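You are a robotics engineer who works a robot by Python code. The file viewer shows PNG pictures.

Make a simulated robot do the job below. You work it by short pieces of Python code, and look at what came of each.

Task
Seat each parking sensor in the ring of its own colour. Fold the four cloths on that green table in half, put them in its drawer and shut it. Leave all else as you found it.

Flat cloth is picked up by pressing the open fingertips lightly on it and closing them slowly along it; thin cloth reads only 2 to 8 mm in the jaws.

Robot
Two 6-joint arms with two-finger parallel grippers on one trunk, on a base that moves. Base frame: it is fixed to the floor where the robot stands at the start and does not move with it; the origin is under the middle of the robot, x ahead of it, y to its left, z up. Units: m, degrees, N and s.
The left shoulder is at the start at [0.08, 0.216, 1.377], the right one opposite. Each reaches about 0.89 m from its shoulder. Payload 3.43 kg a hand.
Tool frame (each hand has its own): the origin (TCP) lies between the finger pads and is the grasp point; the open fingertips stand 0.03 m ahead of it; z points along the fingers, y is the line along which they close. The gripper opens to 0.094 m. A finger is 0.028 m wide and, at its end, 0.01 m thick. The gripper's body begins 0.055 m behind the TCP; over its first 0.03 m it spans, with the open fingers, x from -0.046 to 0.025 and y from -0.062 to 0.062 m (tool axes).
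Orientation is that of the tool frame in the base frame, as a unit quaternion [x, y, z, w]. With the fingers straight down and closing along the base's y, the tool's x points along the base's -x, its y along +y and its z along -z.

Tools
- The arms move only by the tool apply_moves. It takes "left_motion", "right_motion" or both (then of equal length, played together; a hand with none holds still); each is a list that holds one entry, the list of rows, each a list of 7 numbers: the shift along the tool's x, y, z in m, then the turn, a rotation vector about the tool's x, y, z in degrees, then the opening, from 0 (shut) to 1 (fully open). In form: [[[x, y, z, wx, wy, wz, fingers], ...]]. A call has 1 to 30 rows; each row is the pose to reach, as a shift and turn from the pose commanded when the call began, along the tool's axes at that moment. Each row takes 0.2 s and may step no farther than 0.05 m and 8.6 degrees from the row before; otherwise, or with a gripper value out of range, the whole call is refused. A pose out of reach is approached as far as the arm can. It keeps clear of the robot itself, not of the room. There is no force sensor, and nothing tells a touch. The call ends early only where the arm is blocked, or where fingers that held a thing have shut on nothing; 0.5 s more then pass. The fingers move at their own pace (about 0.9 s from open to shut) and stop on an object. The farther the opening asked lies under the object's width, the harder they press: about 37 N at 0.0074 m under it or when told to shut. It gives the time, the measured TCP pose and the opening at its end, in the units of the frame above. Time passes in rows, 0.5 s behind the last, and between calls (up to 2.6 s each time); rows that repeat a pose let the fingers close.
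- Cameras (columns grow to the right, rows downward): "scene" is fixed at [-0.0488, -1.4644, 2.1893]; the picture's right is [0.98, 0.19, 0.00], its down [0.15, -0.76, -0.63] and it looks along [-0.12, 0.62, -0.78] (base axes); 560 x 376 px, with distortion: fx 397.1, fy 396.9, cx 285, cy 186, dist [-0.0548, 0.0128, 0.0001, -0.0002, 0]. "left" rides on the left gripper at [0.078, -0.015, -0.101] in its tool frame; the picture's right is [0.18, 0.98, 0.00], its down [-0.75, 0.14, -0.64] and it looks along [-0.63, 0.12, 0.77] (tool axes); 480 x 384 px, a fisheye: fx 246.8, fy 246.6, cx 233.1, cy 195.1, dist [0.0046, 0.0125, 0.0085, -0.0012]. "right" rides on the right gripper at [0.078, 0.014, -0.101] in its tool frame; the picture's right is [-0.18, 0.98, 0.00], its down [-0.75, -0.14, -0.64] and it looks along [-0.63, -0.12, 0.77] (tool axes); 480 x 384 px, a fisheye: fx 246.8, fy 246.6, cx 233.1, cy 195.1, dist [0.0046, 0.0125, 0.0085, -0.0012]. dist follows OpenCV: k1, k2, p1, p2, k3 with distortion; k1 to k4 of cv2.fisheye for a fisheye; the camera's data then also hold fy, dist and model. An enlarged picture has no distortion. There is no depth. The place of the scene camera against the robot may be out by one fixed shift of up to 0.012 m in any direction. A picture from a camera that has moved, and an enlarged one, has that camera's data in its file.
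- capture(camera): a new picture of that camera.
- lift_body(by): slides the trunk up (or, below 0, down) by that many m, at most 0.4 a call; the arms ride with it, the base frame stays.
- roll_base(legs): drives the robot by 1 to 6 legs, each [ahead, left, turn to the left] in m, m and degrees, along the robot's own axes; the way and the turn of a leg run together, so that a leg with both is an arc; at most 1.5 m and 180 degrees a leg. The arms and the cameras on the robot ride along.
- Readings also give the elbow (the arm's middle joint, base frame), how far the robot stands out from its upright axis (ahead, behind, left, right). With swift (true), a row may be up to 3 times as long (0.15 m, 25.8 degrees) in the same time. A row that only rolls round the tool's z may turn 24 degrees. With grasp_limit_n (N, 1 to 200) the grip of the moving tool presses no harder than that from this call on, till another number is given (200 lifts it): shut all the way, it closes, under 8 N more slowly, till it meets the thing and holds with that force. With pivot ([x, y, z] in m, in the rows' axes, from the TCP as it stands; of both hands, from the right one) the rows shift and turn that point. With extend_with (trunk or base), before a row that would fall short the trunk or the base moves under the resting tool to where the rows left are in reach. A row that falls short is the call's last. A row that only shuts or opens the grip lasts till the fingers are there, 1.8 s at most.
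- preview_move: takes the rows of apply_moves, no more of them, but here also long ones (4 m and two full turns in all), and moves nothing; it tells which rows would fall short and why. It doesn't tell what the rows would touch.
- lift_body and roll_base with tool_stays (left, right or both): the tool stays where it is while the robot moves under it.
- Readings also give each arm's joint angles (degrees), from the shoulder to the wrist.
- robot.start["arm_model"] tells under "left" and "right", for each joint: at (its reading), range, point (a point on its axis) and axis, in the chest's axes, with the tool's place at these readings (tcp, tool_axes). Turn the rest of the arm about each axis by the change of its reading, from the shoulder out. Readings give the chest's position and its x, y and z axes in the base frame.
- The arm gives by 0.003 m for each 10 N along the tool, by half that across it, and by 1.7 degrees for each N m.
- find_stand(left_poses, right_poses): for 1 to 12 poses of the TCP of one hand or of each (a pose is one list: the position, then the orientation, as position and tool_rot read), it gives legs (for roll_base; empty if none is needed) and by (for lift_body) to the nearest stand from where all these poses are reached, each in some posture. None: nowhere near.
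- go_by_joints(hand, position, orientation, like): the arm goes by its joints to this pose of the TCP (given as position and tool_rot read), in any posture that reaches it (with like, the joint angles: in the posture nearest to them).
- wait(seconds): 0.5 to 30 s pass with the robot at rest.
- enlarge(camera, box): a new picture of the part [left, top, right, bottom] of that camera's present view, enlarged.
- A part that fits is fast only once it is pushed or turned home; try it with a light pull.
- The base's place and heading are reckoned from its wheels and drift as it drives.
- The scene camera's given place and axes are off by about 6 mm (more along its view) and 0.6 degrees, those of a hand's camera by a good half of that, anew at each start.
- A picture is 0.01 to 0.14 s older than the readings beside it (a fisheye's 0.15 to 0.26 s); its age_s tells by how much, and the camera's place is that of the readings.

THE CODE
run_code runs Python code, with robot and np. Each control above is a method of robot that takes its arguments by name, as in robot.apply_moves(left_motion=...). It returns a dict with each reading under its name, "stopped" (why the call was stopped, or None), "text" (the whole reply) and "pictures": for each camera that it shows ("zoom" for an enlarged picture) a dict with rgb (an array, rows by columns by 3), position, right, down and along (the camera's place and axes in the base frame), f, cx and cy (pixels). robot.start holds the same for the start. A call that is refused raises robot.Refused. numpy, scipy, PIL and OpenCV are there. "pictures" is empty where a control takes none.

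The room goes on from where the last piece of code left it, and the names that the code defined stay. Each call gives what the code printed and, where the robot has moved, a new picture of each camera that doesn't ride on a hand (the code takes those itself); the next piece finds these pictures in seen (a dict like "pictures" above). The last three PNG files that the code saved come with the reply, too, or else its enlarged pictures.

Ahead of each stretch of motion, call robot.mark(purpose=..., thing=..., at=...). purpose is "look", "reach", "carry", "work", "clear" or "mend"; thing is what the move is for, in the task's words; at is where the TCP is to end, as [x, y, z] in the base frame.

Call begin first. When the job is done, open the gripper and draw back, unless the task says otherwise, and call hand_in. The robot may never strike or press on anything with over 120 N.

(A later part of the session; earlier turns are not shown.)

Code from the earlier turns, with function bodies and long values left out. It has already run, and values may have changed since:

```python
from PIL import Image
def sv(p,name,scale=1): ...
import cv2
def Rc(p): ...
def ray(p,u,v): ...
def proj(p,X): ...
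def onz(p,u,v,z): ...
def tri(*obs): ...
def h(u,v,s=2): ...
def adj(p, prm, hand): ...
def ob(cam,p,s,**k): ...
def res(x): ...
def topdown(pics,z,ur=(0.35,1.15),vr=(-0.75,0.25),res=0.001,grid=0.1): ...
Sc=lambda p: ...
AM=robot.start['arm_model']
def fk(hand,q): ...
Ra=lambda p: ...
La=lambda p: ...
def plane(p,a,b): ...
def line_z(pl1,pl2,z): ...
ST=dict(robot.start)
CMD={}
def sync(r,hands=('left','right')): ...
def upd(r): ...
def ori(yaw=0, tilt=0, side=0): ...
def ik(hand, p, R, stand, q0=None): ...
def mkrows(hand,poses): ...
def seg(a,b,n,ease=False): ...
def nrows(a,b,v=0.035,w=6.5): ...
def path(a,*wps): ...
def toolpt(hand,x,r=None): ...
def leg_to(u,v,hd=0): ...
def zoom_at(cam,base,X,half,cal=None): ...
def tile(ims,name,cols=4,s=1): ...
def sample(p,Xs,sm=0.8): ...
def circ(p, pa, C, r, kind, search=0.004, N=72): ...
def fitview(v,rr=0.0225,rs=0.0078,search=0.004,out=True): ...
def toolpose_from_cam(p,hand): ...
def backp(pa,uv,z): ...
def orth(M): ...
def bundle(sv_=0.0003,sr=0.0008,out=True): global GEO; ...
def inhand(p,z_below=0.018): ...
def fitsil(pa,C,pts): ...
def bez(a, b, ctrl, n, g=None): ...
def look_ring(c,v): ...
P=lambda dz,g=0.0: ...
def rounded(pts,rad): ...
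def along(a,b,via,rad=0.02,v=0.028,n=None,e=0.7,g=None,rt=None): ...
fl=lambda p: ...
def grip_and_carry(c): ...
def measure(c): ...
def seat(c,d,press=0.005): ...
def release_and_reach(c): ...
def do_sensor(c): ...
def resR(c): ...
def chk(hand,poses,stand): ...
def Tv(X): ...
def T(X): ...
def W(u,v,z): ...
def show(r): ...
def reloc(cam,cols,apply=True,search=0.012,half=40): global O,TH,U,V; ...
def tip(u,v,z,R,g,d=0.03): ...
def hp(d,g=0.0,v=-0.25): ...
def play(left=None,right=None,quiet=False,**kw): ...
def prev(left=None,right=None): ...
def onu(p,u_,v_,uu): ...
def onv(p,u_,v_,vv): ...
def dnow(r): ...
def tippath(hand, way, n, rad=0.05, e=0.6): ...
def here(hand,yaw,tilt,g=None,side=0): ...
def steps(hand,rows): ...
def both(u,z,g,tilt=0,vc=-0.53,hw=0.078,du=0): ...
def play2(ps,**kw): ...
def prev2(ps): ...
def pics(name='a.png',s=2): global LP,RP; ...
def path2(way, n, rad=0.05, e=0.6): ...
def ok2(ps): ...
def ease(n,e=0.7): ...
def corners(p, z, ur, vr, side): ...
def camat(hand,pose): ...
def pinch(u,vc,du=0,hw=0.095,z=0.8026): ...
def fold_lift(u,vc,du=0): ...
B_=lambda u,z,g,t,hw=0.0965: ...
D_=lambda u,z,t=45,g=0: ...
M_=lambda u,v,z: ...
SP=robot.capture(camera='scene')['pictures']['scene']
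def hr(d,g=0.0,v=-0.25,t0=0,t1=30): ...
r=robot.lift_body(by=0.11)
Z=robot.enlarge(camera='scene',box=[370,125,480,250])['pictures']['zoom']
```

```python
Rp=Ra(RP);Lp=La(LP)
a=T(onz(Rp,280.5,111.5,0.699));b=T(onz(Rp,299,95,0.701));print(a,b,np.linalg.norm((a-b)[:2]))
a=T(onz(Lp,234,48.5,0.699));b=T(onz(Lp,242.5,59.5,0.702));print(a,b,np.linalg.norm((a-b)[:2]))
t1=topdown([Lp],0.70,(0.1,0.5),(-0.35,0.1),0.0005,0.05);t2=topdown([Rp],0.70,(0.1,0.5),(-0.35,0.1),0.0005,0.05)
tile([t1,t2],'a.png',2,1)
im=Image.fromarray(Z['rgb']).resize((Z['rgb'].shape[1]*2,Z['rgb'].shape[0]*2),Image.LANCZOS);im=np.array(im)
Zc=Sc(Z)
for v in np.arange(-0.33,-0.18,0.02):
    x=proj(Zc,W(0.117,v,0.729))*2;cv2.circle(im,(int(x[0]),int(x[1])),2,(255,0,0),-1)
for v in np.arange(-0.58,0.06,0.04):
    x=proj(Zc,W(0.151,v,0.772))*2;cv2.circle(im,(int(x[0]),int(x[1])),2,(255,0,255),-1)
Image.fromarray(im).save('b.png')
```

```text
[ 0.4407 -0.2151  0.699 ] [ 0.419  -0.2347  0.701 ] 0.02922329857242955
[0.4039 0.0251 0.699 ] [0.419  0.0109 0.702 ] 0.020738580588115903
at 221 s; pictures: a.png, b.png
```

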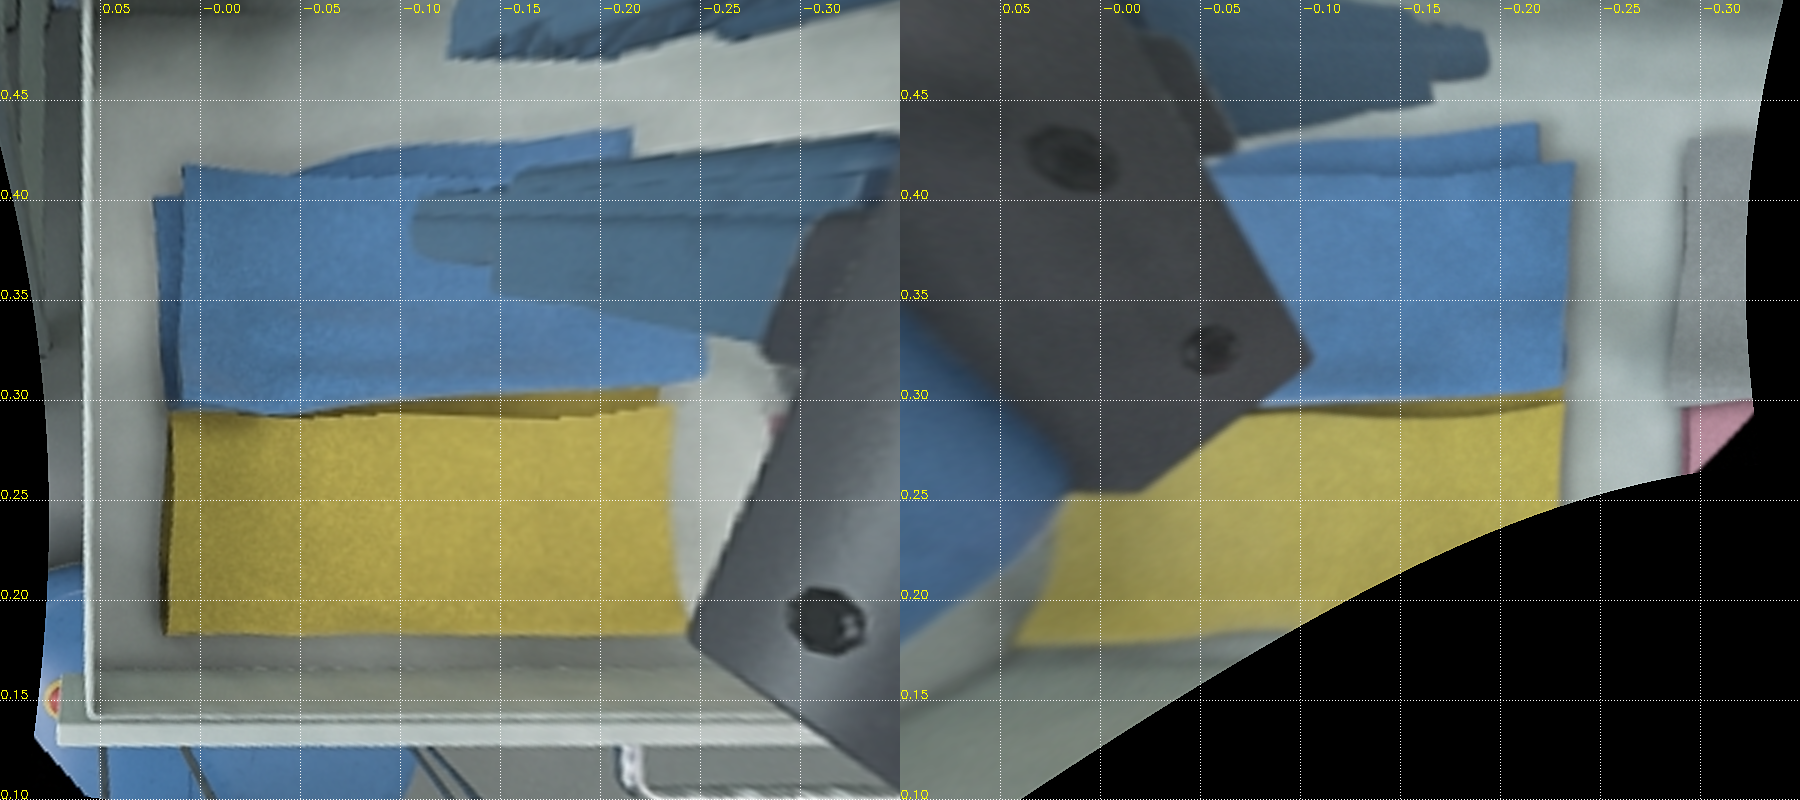

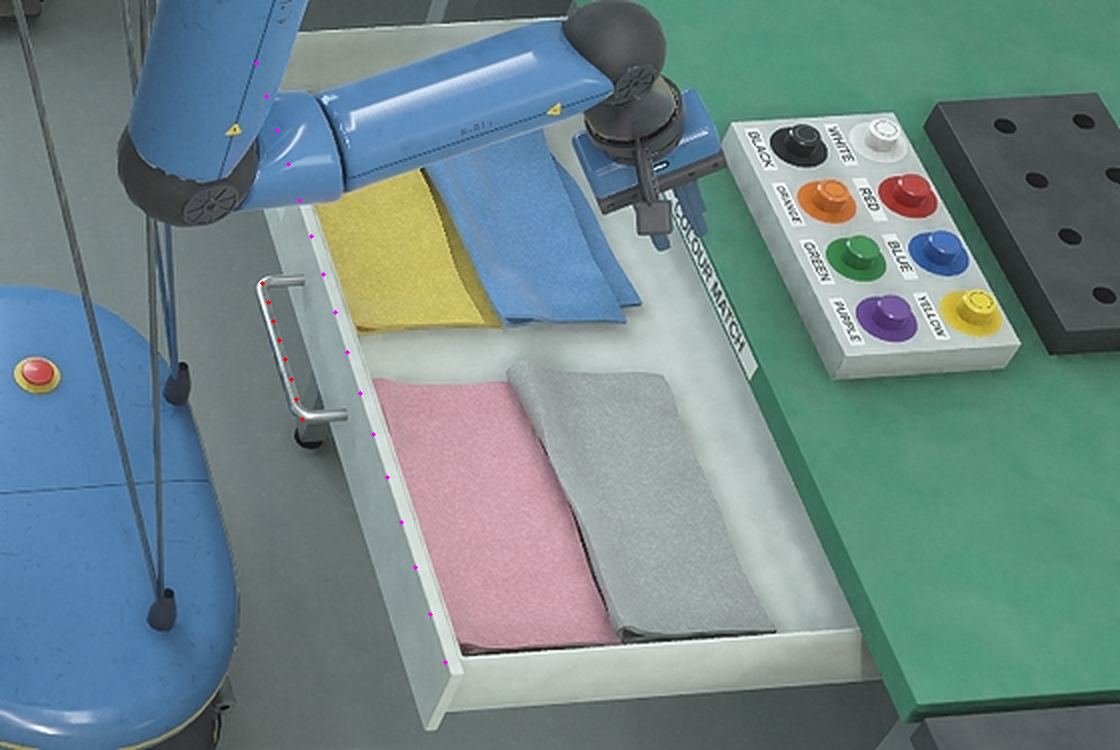

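```python
ZR=robot.enlarge(camera='right',box=[255,75,345,165])['pictures']['zoom']
ZL=robot.enlarge(camera='left',box=[200,30,280,110])['pictures']['zoom']
print(ZR['rgb'].shape,ZL['rgb'].shape)
t1=topdown([La(ZL)],0.701,(0.37,0.46),(-0.06,0.04),0.000125,0.01);t2=topdown([Ra(ZR)],0.70,(0.37,0.46),(-0.26,-0.16),0.000125,0.01)
print(t1.shape,t2.shape)
hh=min(t1.shape[0],t2.shape[0]);ww=min(t1.shape[1],t2.shape[1])
tile([t1[:hh,:ww],t2[:hh,:ww]],'a.png',2,1)
def NF(hand,u,v,z,tl):
    a=np.radians(tl);return tip(u+0.0178*np.cos(a),v,z+0.0178*np.sin(a)-0.0006,ori(90 if hand=='right' else -90,tl),0.2)
Lh=NF('left',0.412,0.006,0.712,30);Rh=NF('right',0.432,-0.20,0.712,36)
rowsL=along(CMD['left'],Lh,[W(0.395,0.004,0.80)-ori(-90,30).apply([0,0,.03])],rad=0.05,n=8)
rowsR=along(CMD['right'],Rh,[W(0.424,-0.212,0.745)-ori(90,34).apply([0,0,.03])],rad=0.02,n=8)
print(steps('left',rowsL),steps('right',rowsR))
def clr(rows):
    for p,R,g in rows:
        pts=[T(p+R.apply(x)) for x in ([0,.02,.03],[0,-.02,.03],[0,.062,-.055],[0,-.062,-.055],[0,.04,-.03],[0,-.04,-.03])]
        far=[max(pts[i:i+2],key=lambda q:q[0]) for i in(0,4,2)]
        print(T(p+R.apply([0,0,.03])),[tuple(np.round(q[[0,2]],3)) for q in far])
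clr(rowsR);clr(rowsL)
prev(left=rowsL+[NF('left',0.412,0.006,0.6982,30)],right=rowsR+[NF('right',0.432,-0.20,0.6982,36)])
```

```text
(480, 480, 3) (480, 480, 3)
(721, 800, 3) (721, 800, 3)
(np.float64(0.037), np.float64(1.0)) (np.float64(0.018), np.float64(1.0))
[ 0.4252 -0.2339  0.8089] [(np.float64(0.442), np.float64(0.819)), (np.float64(0.429), np.float64(0.881)), (np.float64(0.436), np.float64(0.914))]
[ 0.425  -0.2299  0.7971] [(np.float64(0.442), np.float64(0.807)), (np.float64(0.428), np.float64(0.869)), (np.float64(0.434), np.float64(0.902))]
[ 0.4247 -0.2247  0.782 ] [(np.float64(0.442), np.float64(0.793)), (np.float64(0.427), np.float64(0.854)), (np.float64(0.432), np.float64(0.887))]
[ 0.4244 -0.2189  0.7652] [(np.float64(0.441), np.float64(0.776)), (np.float64(0.425), np.float64(0.837)), (np.float64(0.43), np.float64(0.87))]
[ 0.4265 -0.2128  0.7488] [(np.float64(0.443), np.float64(0.76)), (np.float64(0.426), np.float64(0.821)), (np.float64(0.431), np.float64(0.854))]
[ 0.4336 -0.207   0.7356] [(np.float64(0.45), np.float64(0.747)), (np.float64(0.432), np.float64(0.808)), (np.float64(0.436), np.float64(0.841))]
[ 0.4416 -0.2026  0.7268] [(np.float64(0.458), np.float64(0.738)), (np.float64(0.439), np.float64(0.799)), (np.float64(0.443), np.float64(0.832))]
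[ 0.4464 -0.2     0.7219] [(np.float64(0.463), np.float64(0.734)), (np.float64(0.443), np.float64(0.794)), (np.float64(0.447), np.float64(0.827))]
[ 0.3238 -0.0108  0.9001] [(np.float64(0.342), np.float64(0.908)), (np.float64(0.335), np.float64(0.971)), (np.float64(0.345), np.float64(1.003))]
[ 0.3387 -0.0077  0.8787] [(np.float64(0.357), np.float64(0.887)), (np.float64(0.349), np.float64(0.95)), (np.float64(0.358), np.float64(0.982))]
[ 0.3578 -0.0036  0.8514] [(np.float64(0.376), np.float64(0.86)), (np.float64(0.367), np.float64(0.923)), (np.float64(0.376), np.float64(0.955))]
[0.3784 0.0006 0.8207] [(np.float64(0.396), np.float64(0.83)), (np.float64(0.387), np.float64(0.892)), (np.float64(0.395), np.float64(0.925))]
[0.3969 0.0035 0.7885] [(np.float64(0.415), np.float64(0.798)), (np.float64(0.404), np.float64(0.86)), (np.float64(0.412), np.float64(0.893))]
[0.4113 0.005  0.7583] [(np.float64(0.429), np.float64(0.768)), (np.float64(0.417), np.float64(0.83)), (np.float64(0.424), np.float64(0.863))]
[0.4215 0.0056 0.7342] [(np.float64(0.439), np.float64(0.744)), (np.float64(0.427), np.float64(0.806)), (np.float64(0.433), np.float64(0.839))]
[0.4274 0.006  0.7203] [(np.float64(0.445), np.float64(0.73)), (np.float64(0.432), np.float64(0.792)), (np.float64(0.439), np.float64(0.825))]
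every row is in reach
at 221 s; pictures: scene, a.png
```

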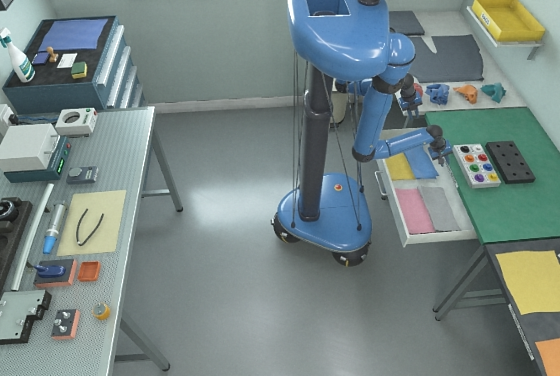

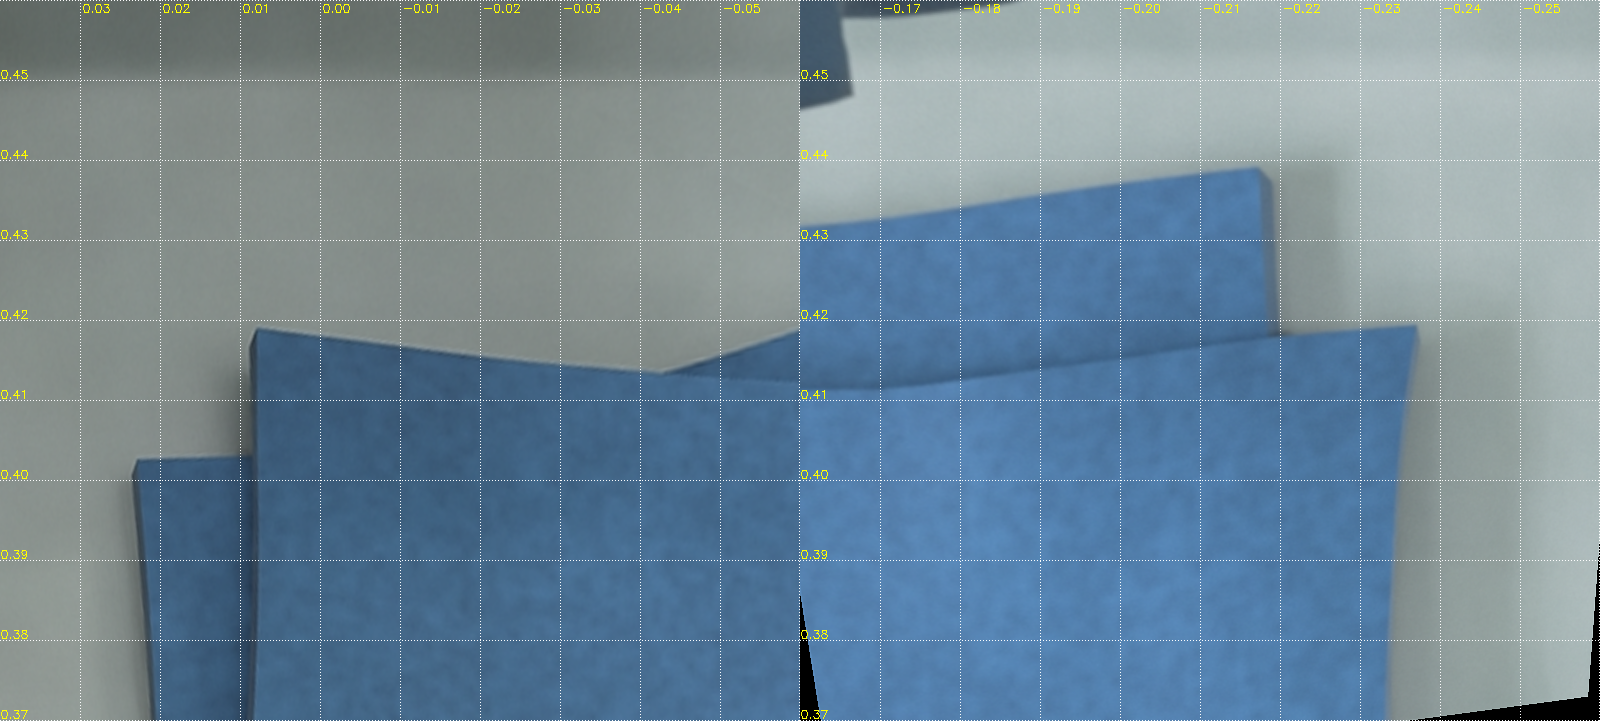

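```python
Lh=NF('left',0.412,0.004,0.711,30);Rh=NF('right',0.431,-0.202,0.711,36)
rowsL=along(CMD['left'],Lh,[W(0.395,0.002,0.80)-ori(-90,30).apply([0,0,.03])],rad=0.05,n=8)
rowsR=along(CMD['right'],Rh,[W(0.422,-0.213,0.745)-ori(90,34).apply([0,0,.03])],rad=0.02,n=8)
robot.mark(purpose='mend',thing='blue cloth',at=fl(NF('right',0.431,-0.202,0.6982,36)[0]))
r=play(left=rowsL,right=rowsR)
pics('a.png',2)
t1=topdown([La(LP)],0.702,(0.37,0.46),(-0.06,0.04),0.000125,0.01);t2=topdown([Ra(RP)],0.70,(0.37,0.46),(-0.26,-0.16),0.000125,0.01)
tile([t1,t2],'b.png',2,1)
```

```text
t 223.4 stopped None base [-0.0389, -0.0854, 15.6] uv [-0.058  -0.0699] chest z 1.3507
  left tip [0.4267 0.0047 0.72  ] err mm [-0.7  0.7  0.7] deg [-0.02  0.03 -0.02] w 0.0192 [-27.3, -4.7, 0.0, 90.0, -15.3, -59.0, -58.3]
  right tip [ 0.4463 -0.2017  0.7217] err mm [0.8 0.3 0.8] deg [0.19 0.02 0.22] w 0.0185 [-15.6, -8.7, 0.0, 91.7, -12.6, -48.5, -68.3]
at 223 s; pictures: scene, a.png, b.png
```

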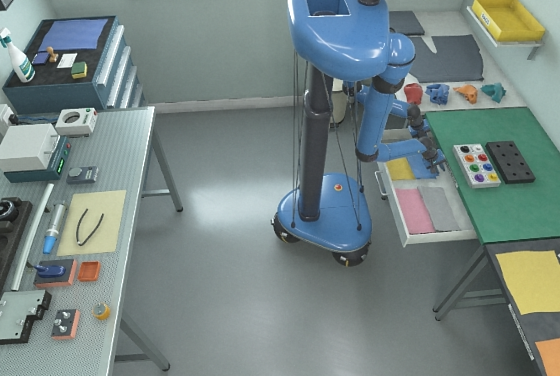

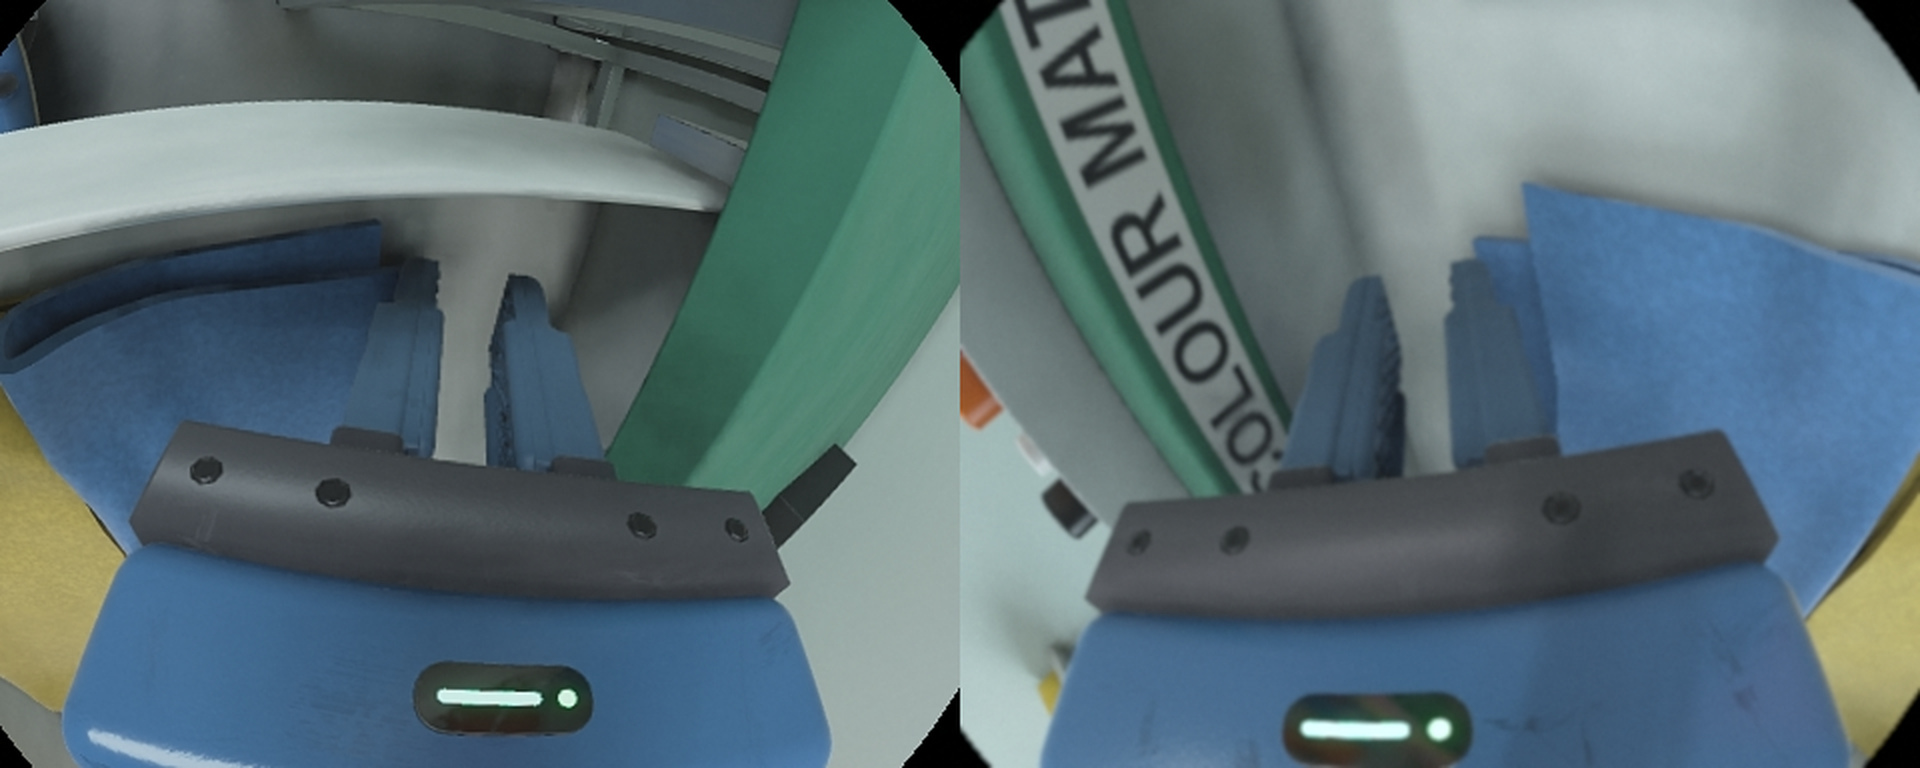

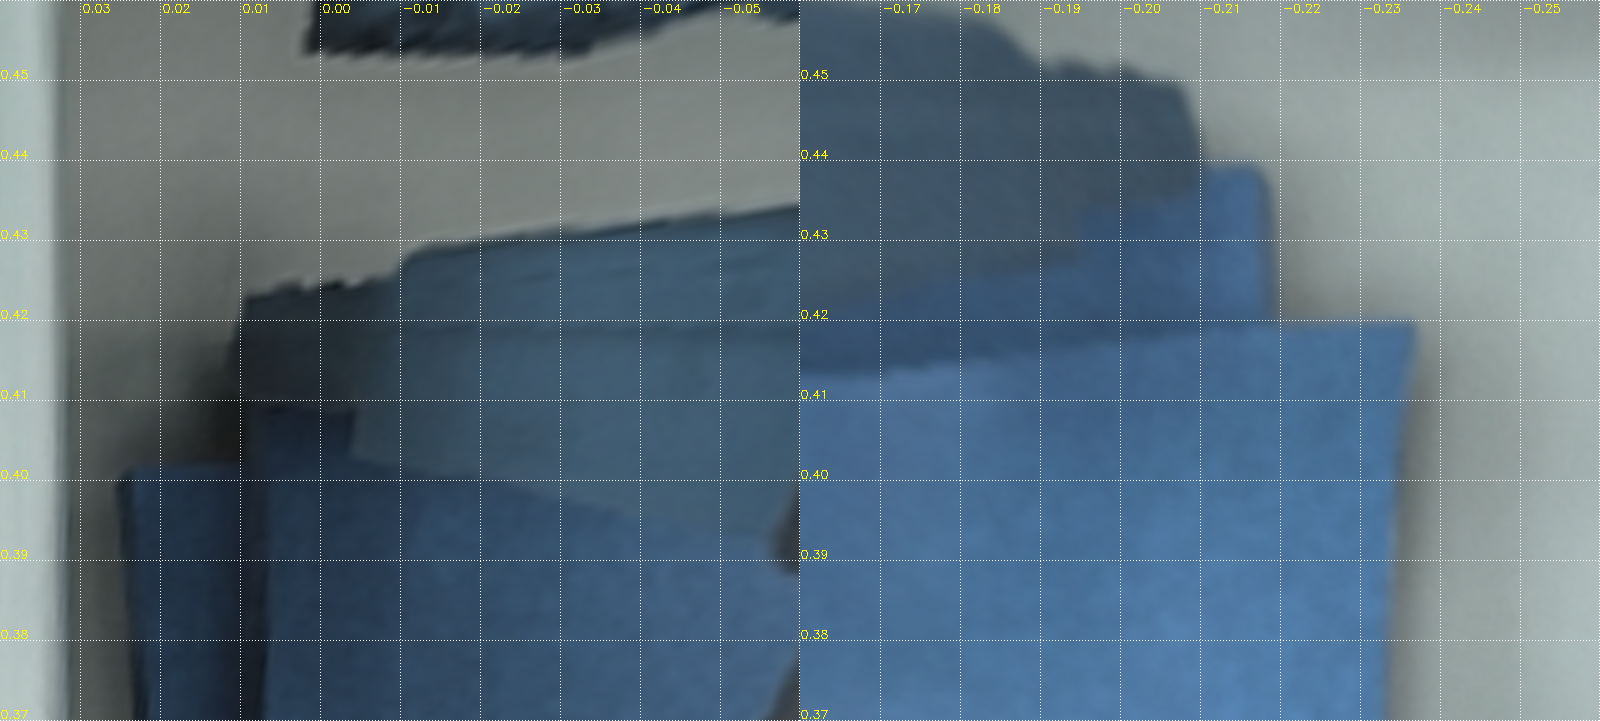

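```python
L1=NF('left',0.4155,0.004,0.6977,30);R1=NF('right',0.4315,-0.202,0.6984,36)
L2=NF('left',0.4145,0.006,0.6977,30);R2=NF('right',0.4255,-0.217,0.6984,36)
rowsL=[NF('left',0.4155,0.004,0.704,30),L1,L1]+seg(L1,L2,5,True)+[L2]
rowsR=[NF('right',0.4315,-0.202,0.704,36),R1,R1]+seg(R1,R2,5,True)+[R2]
robot.mark(purpose='mend',thing='blue cloth',at=fl(R2[0]))
r=play(left=rowsL,right=rowsR)
pics('a.png',2)
t1=topdown([La(LP)],0.702,(0.37,0.46),(-0.06,0.04),0.000125,0.01);t2=topdown([Ra(RP)],0.70,(0.37,0.46),(-0.26,-0.16),0.000125,0.01)
tile([t1,t2],'b.png',2,1)
Z=robot.enlarge(camera='scene',box=[370,125,480,250])['pictures']['zoom'];sv(Z,'c.png',1.5)
```

```text
t 225.3 stopped None base [-0.0389, -0.0853, 15.6] uv [-0.058  -0.0698] chest z 1.3507
  left tip [0.4298 0.0057 0.7086] err mm [-0.2 -0.3  2.5] deg [-0.17 -0.12 -0.15] w 0.019 [-26.8, -4.0, 0.0, 87.1, -15.3, -56.5, -58.1]
  right tip [ 0.4403 -0.2161  0.7099] err mm [0.2 0.8 1.6] deg [ 0.29 -0.2   0.29] w 0.018 [-12.9, -9.7, 0.0, 90.4, -10.8, -45.6, -71.3]
at 225 s; pictures: scene, a.png, b.png, c.png
```

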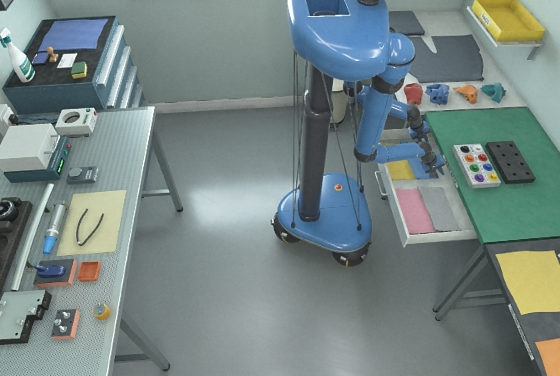

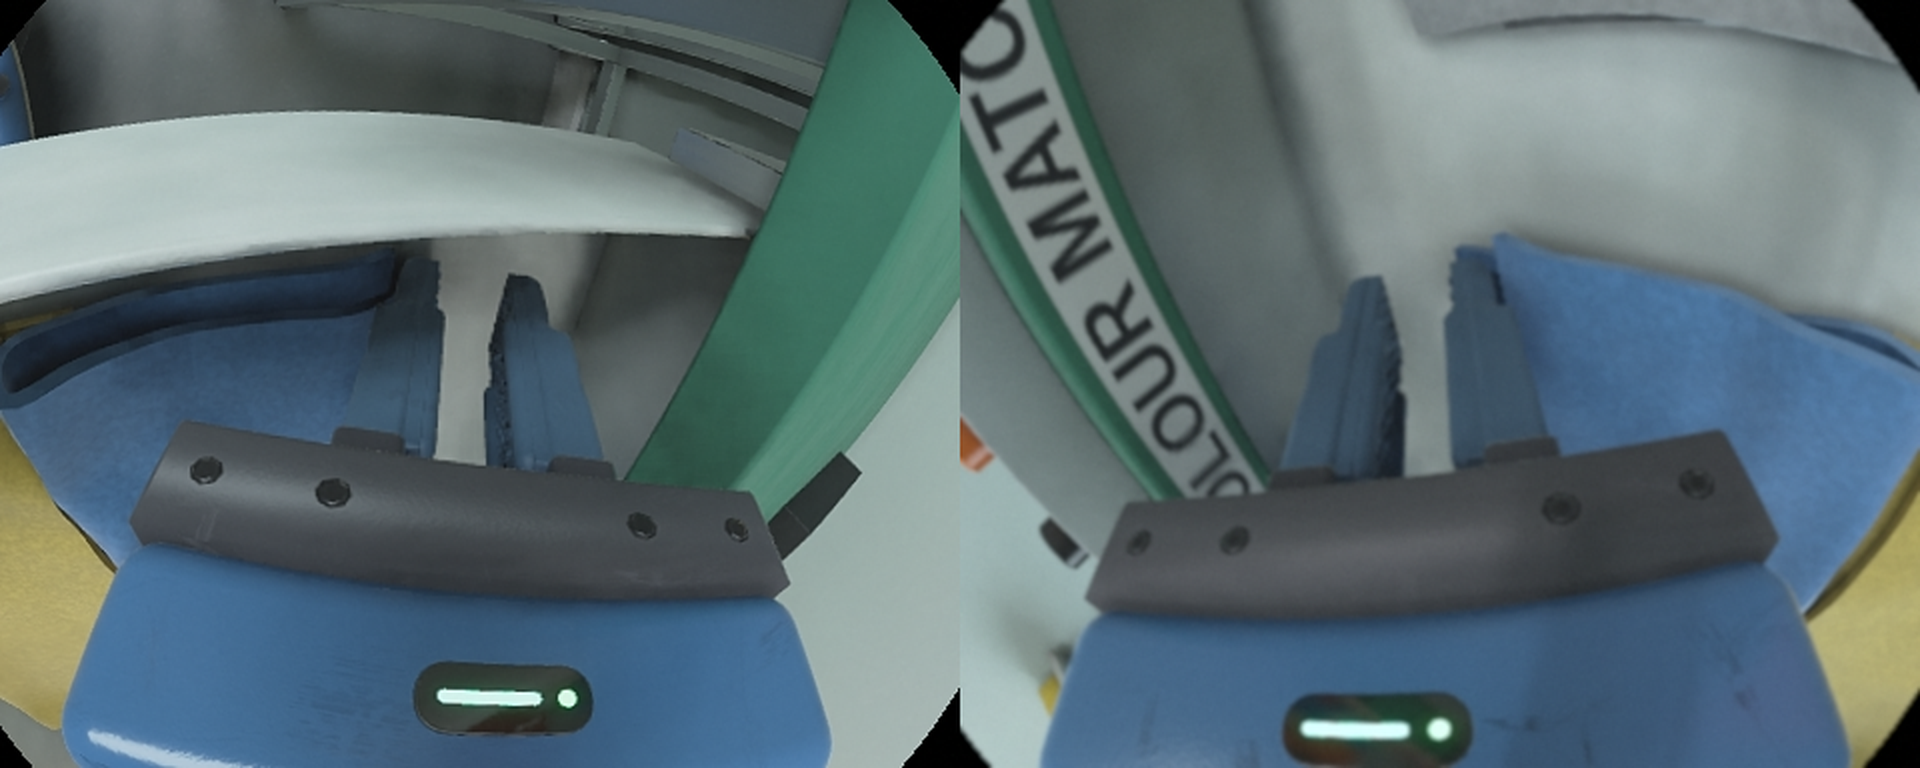

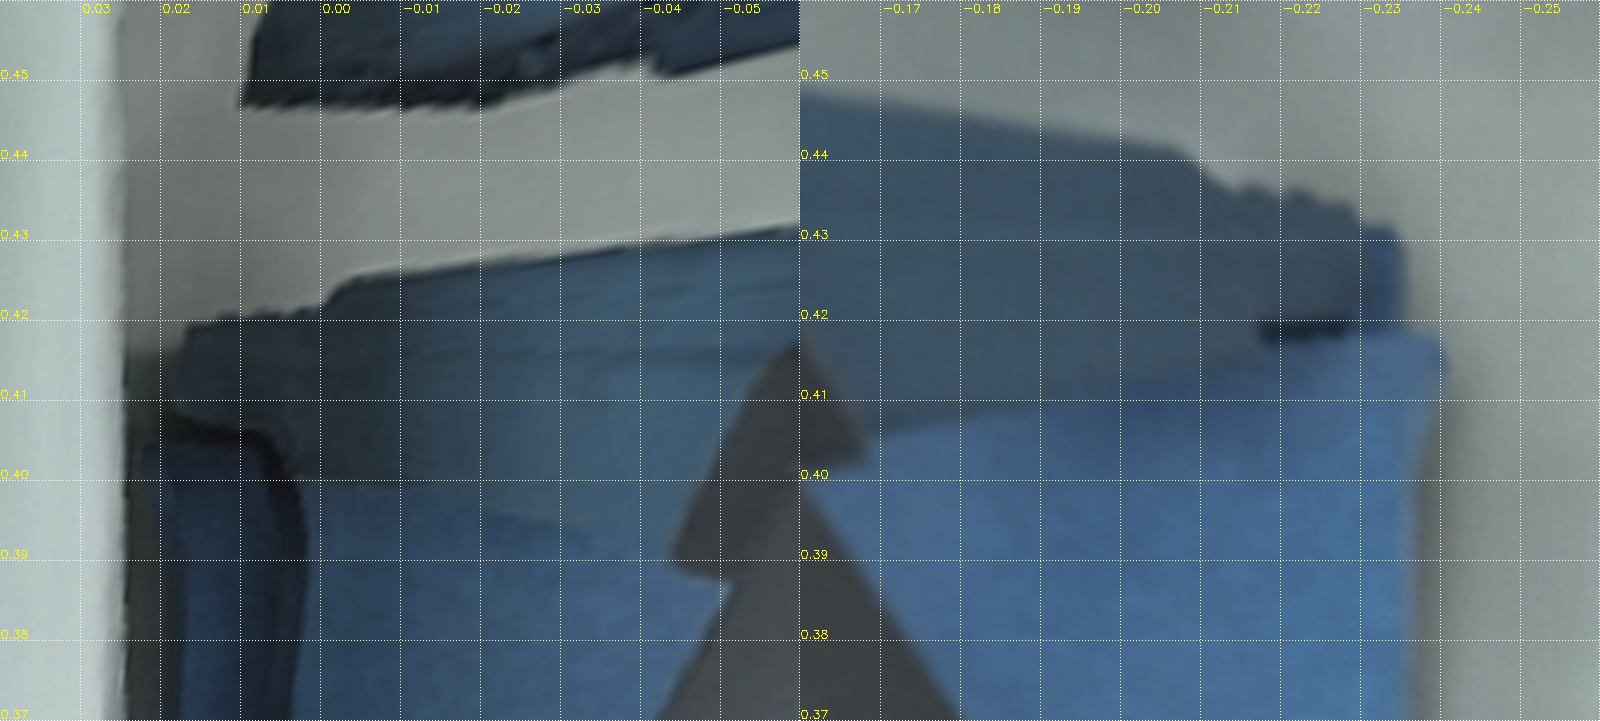

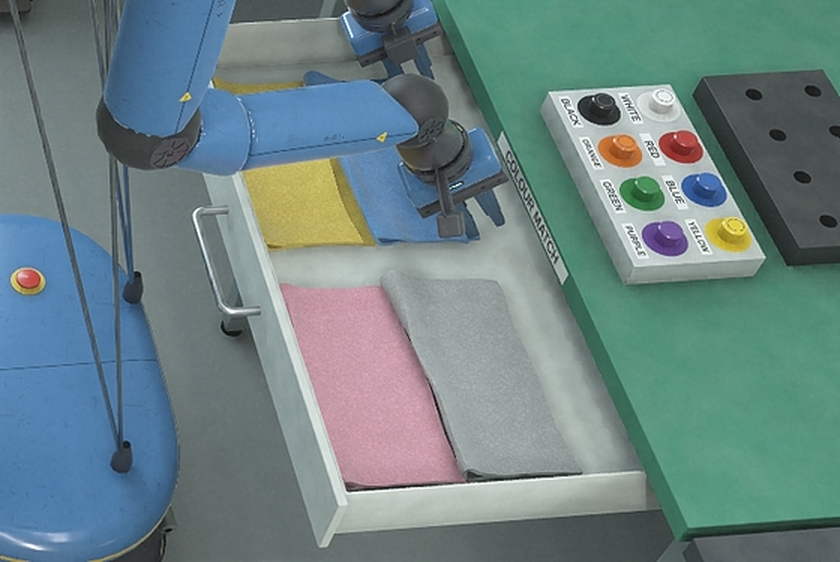

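```python
rowsL=[NF('left',0.4150,0.0065,z,30) for z in (0.6986,0.6995,0.7003,0.7011,0.7019)]
rowsL+=[rowsL[-1]]
robot.mark(purpose='mend',thing='blue cloth',at=fl(rowsL[-1][0]))
r=play(left=rowsL)
pics('a.png',2)
t1=topdown([La(LP)],0.702,(0.37,0.46),(-0.06,0.04),0.000125,0.01);t2=topdown([Ra(RP)],0.70,(0.37,0.46),(-0.26,-0.16),0.000125,0.01)
tile([t1,t2],'b.png',2,1)
```

```text
t 226.5 stopped None base [-0.0389, -0.0854, 15.6] uv [-0.058  -0.0699] chest z 1.3506
  left tip [0.4294 0.007  0.7103] err mm [-1.   0.4  0.1] deg [-0.02  0.03 -0.02] w 0.0192 [-26.7, -4.2, 0.0, 87.7, -15.3, -57.2, -58.4]
  right tip [ 0.4402 -0.2166  0.7099] err mm [0.2 0.4 1.6] deg [ 0.27 -0.05  0.25] w 0.018 [-12.9, -9.8, 0.0, 90.4, -10.9, -45.7, -71.3]
at 227 s; pictures: scene, a.png, b.png
```

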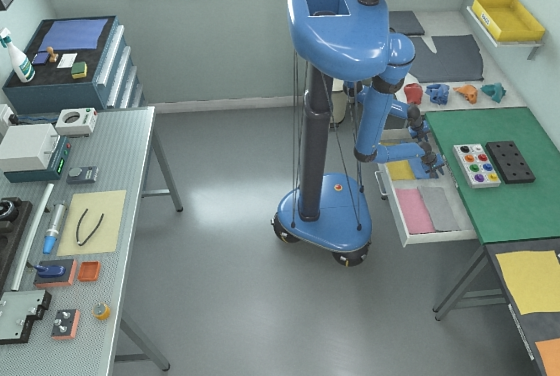

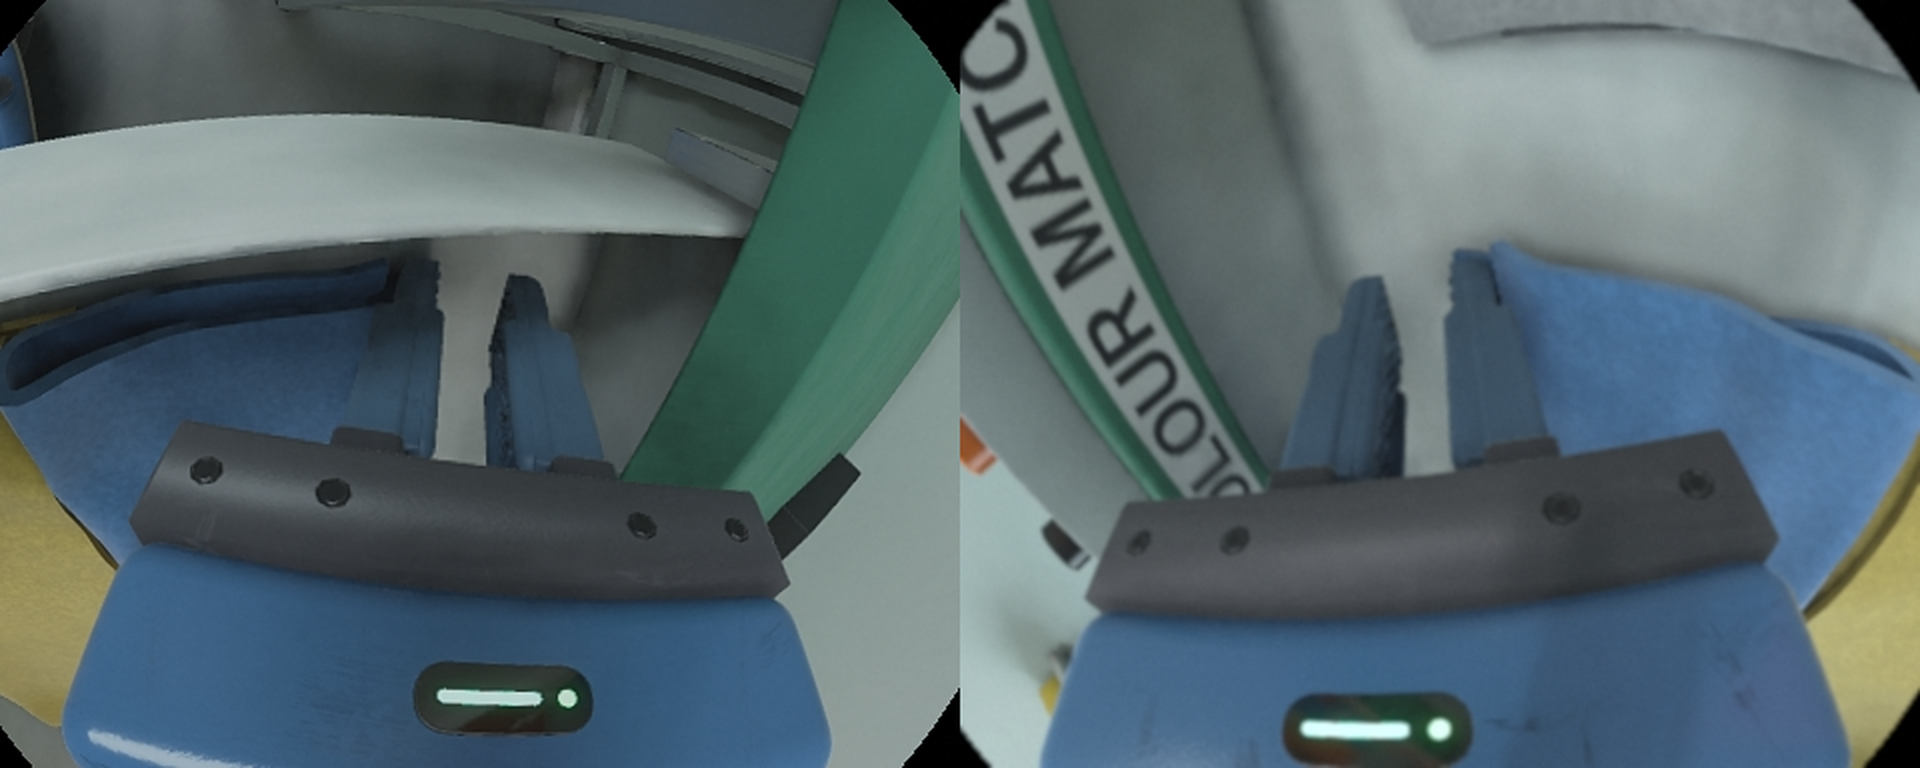

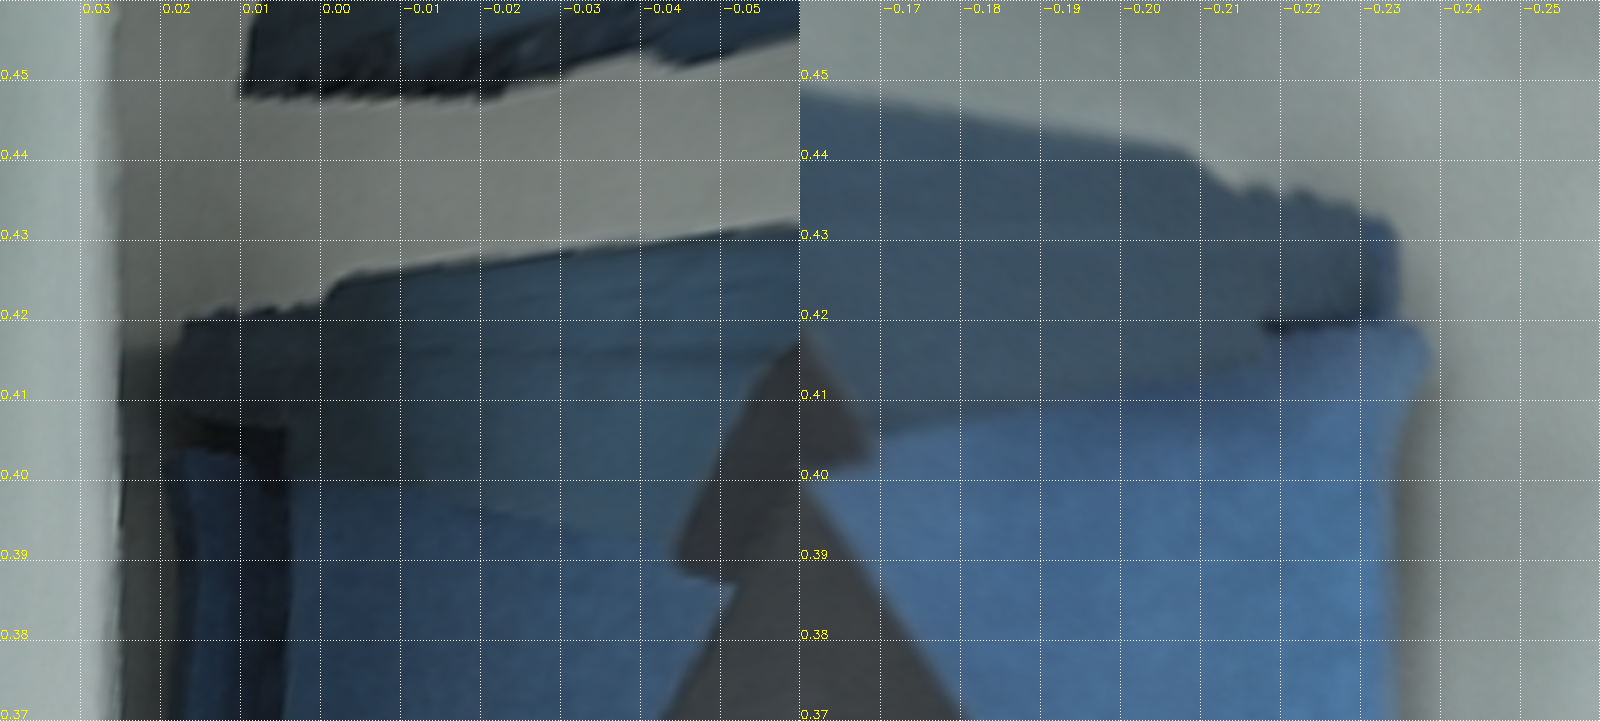

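```python
RL=ori(-90,30);RR=ori(90,36)
Lend=tip(0.31,0.0,0.90,ori(-90,20),0.2);Rend=tip(0.375,-0.232,0.815,ori(90,26),0.26)
L1=NF('left',0.415,0.0065,0.708,30)
rowsL=[NF('left',0.415,0.0065,0.7045,30),L1]+along(L1,Lend,[W(0.42,0.006,0.745)-RL.apply([0,0,.03])],rad=0.02,n=8)
R0_=CMD['right'];R1=NF('right',0.4255,-0.217,0.704,36)
rowsR=[R0_,R0_,R1]+along(R1,Rend,[W(0.437,-0.217,0.728)-RR.apply([0,0,.03]),W(0.415,-0.222,0.755)-RR.apply([0,0,.03])],rad=0.012,n=7)
print(steps('left',rowsL),steps('right',rowsR));clr(rowsR)
robot.mark(purpose='clear',thing='blue cloth',at=fl(Rend[0]))
r=play(left=rowsL,right=rowsR)
pics('a.png',2)
t1=topdown([La(LP)],0.70,(0.1,0.5),(-0.35,0.1),0.0005,0.05);t2=topdown([Ra(RP)],0.70,(0.1,0.5),(-0.35,0.1),0.0005,0.05)
tile([t1,t2],'b.png',2,1)
Z=robot.enlarge(camera='scene',box=[370,125,480,250])['pictures']['zoom'];sv(Z,'c.png',1.5)
```

```text
(np.float64(0.036), np.float64(1.7)) (np.float64(0.023), np.float64(1.9))
[ 0.4399 -0.217   0.7083] [(np.float64(0.456), np.float64(0.72)), (np.float64(0.437), np.float64(0.78)), (np.float64(0.44), np.float64(0.813))]
[ 0.4399 -0.217   0.7083] [(np.float64(0.456), np.float64(0.72)), (np.float64(0.437), np.float64(0.78)), (np.float64(0.44), np.float64(0.813))]
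[ 0.4399 -0.217   0.7139] [(np.float64(0.456), np.float64(0.726)), (np.float64(0.437), np.float64(0.786)), (np.float64(0.44), np.float64(0.819))]
[ 0.437  -0.2172  0.7232] [(np.float64(0.453), np.float64(0.735)), (np.float64(0.435), np.float64(0.795)), (np.float64(0.439), np.float64(0.828))]
[ 0.4277 -0.2189  0.7376] [(np.float64(0.444), np.float64(0.749)), (np.float64(0.428), np.float64(0.81)), (np.float64(0.432), np.float64(0.843))]
[ 0.4136 -0.222   0.7542] [(np.float64(0.431), np.float64(0.765)), (np.float64(0.416), np.float64(0.826)), (np.float64(0.421), np.float64(0.859))]
[ 0.4009 -0.2252  0.7736] [(np.float64(0.418), np.float64(0.784)), (np.float64(0.405), np.float64(0.846)), (np.float64(0.412), np.float64(0.878))]
[ 0.3894 -0.2282  0.792 ] [(np.float64(0.407), np.float64(0.801)), (np.float64(0.396), np.float64(0.864)), (np.float64(0.404), np.float64(0.896))]
[ 0.3802 -0.2306  0.8066] [(np.float64(0.398), np.float64(0.816)), (np.float64(0.389), np.float64(0.878)), (np.float64(0.397), np.float64(0.91))]
[ 0.375 -0.232  0.815] [(np.float64(0.393), np.float64(0.824)), (np.float64(0.385), np.float64(0.886)), (np.float64(0.393), np.float64(0.919))]
t 229.2 stopped None base [-0.0389, -0.0854, 15.6] uv [-0.058  -0.0699] chest z 1.3507
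  left tip [0.31   0.0002 0.9006] err mm [0.  0.1 0.6] deg [0.01 0.16 0.21] w 0.0192 [-36.4, -11.5, 0.0, 132.8, -12.1, -104.7, -59.0]
  right tip [ 0.3748 -0.2315  0.8156] err mm [-0.2  0.5  0.6] deg [-0.02 -0.03  0.11] w 0.0254 [-11.2, -16.5, 0.0, 119.3, -5.1, -77.3, -78.3]
at 229 s; pictures: scene, a.png, b.png, c.png
```

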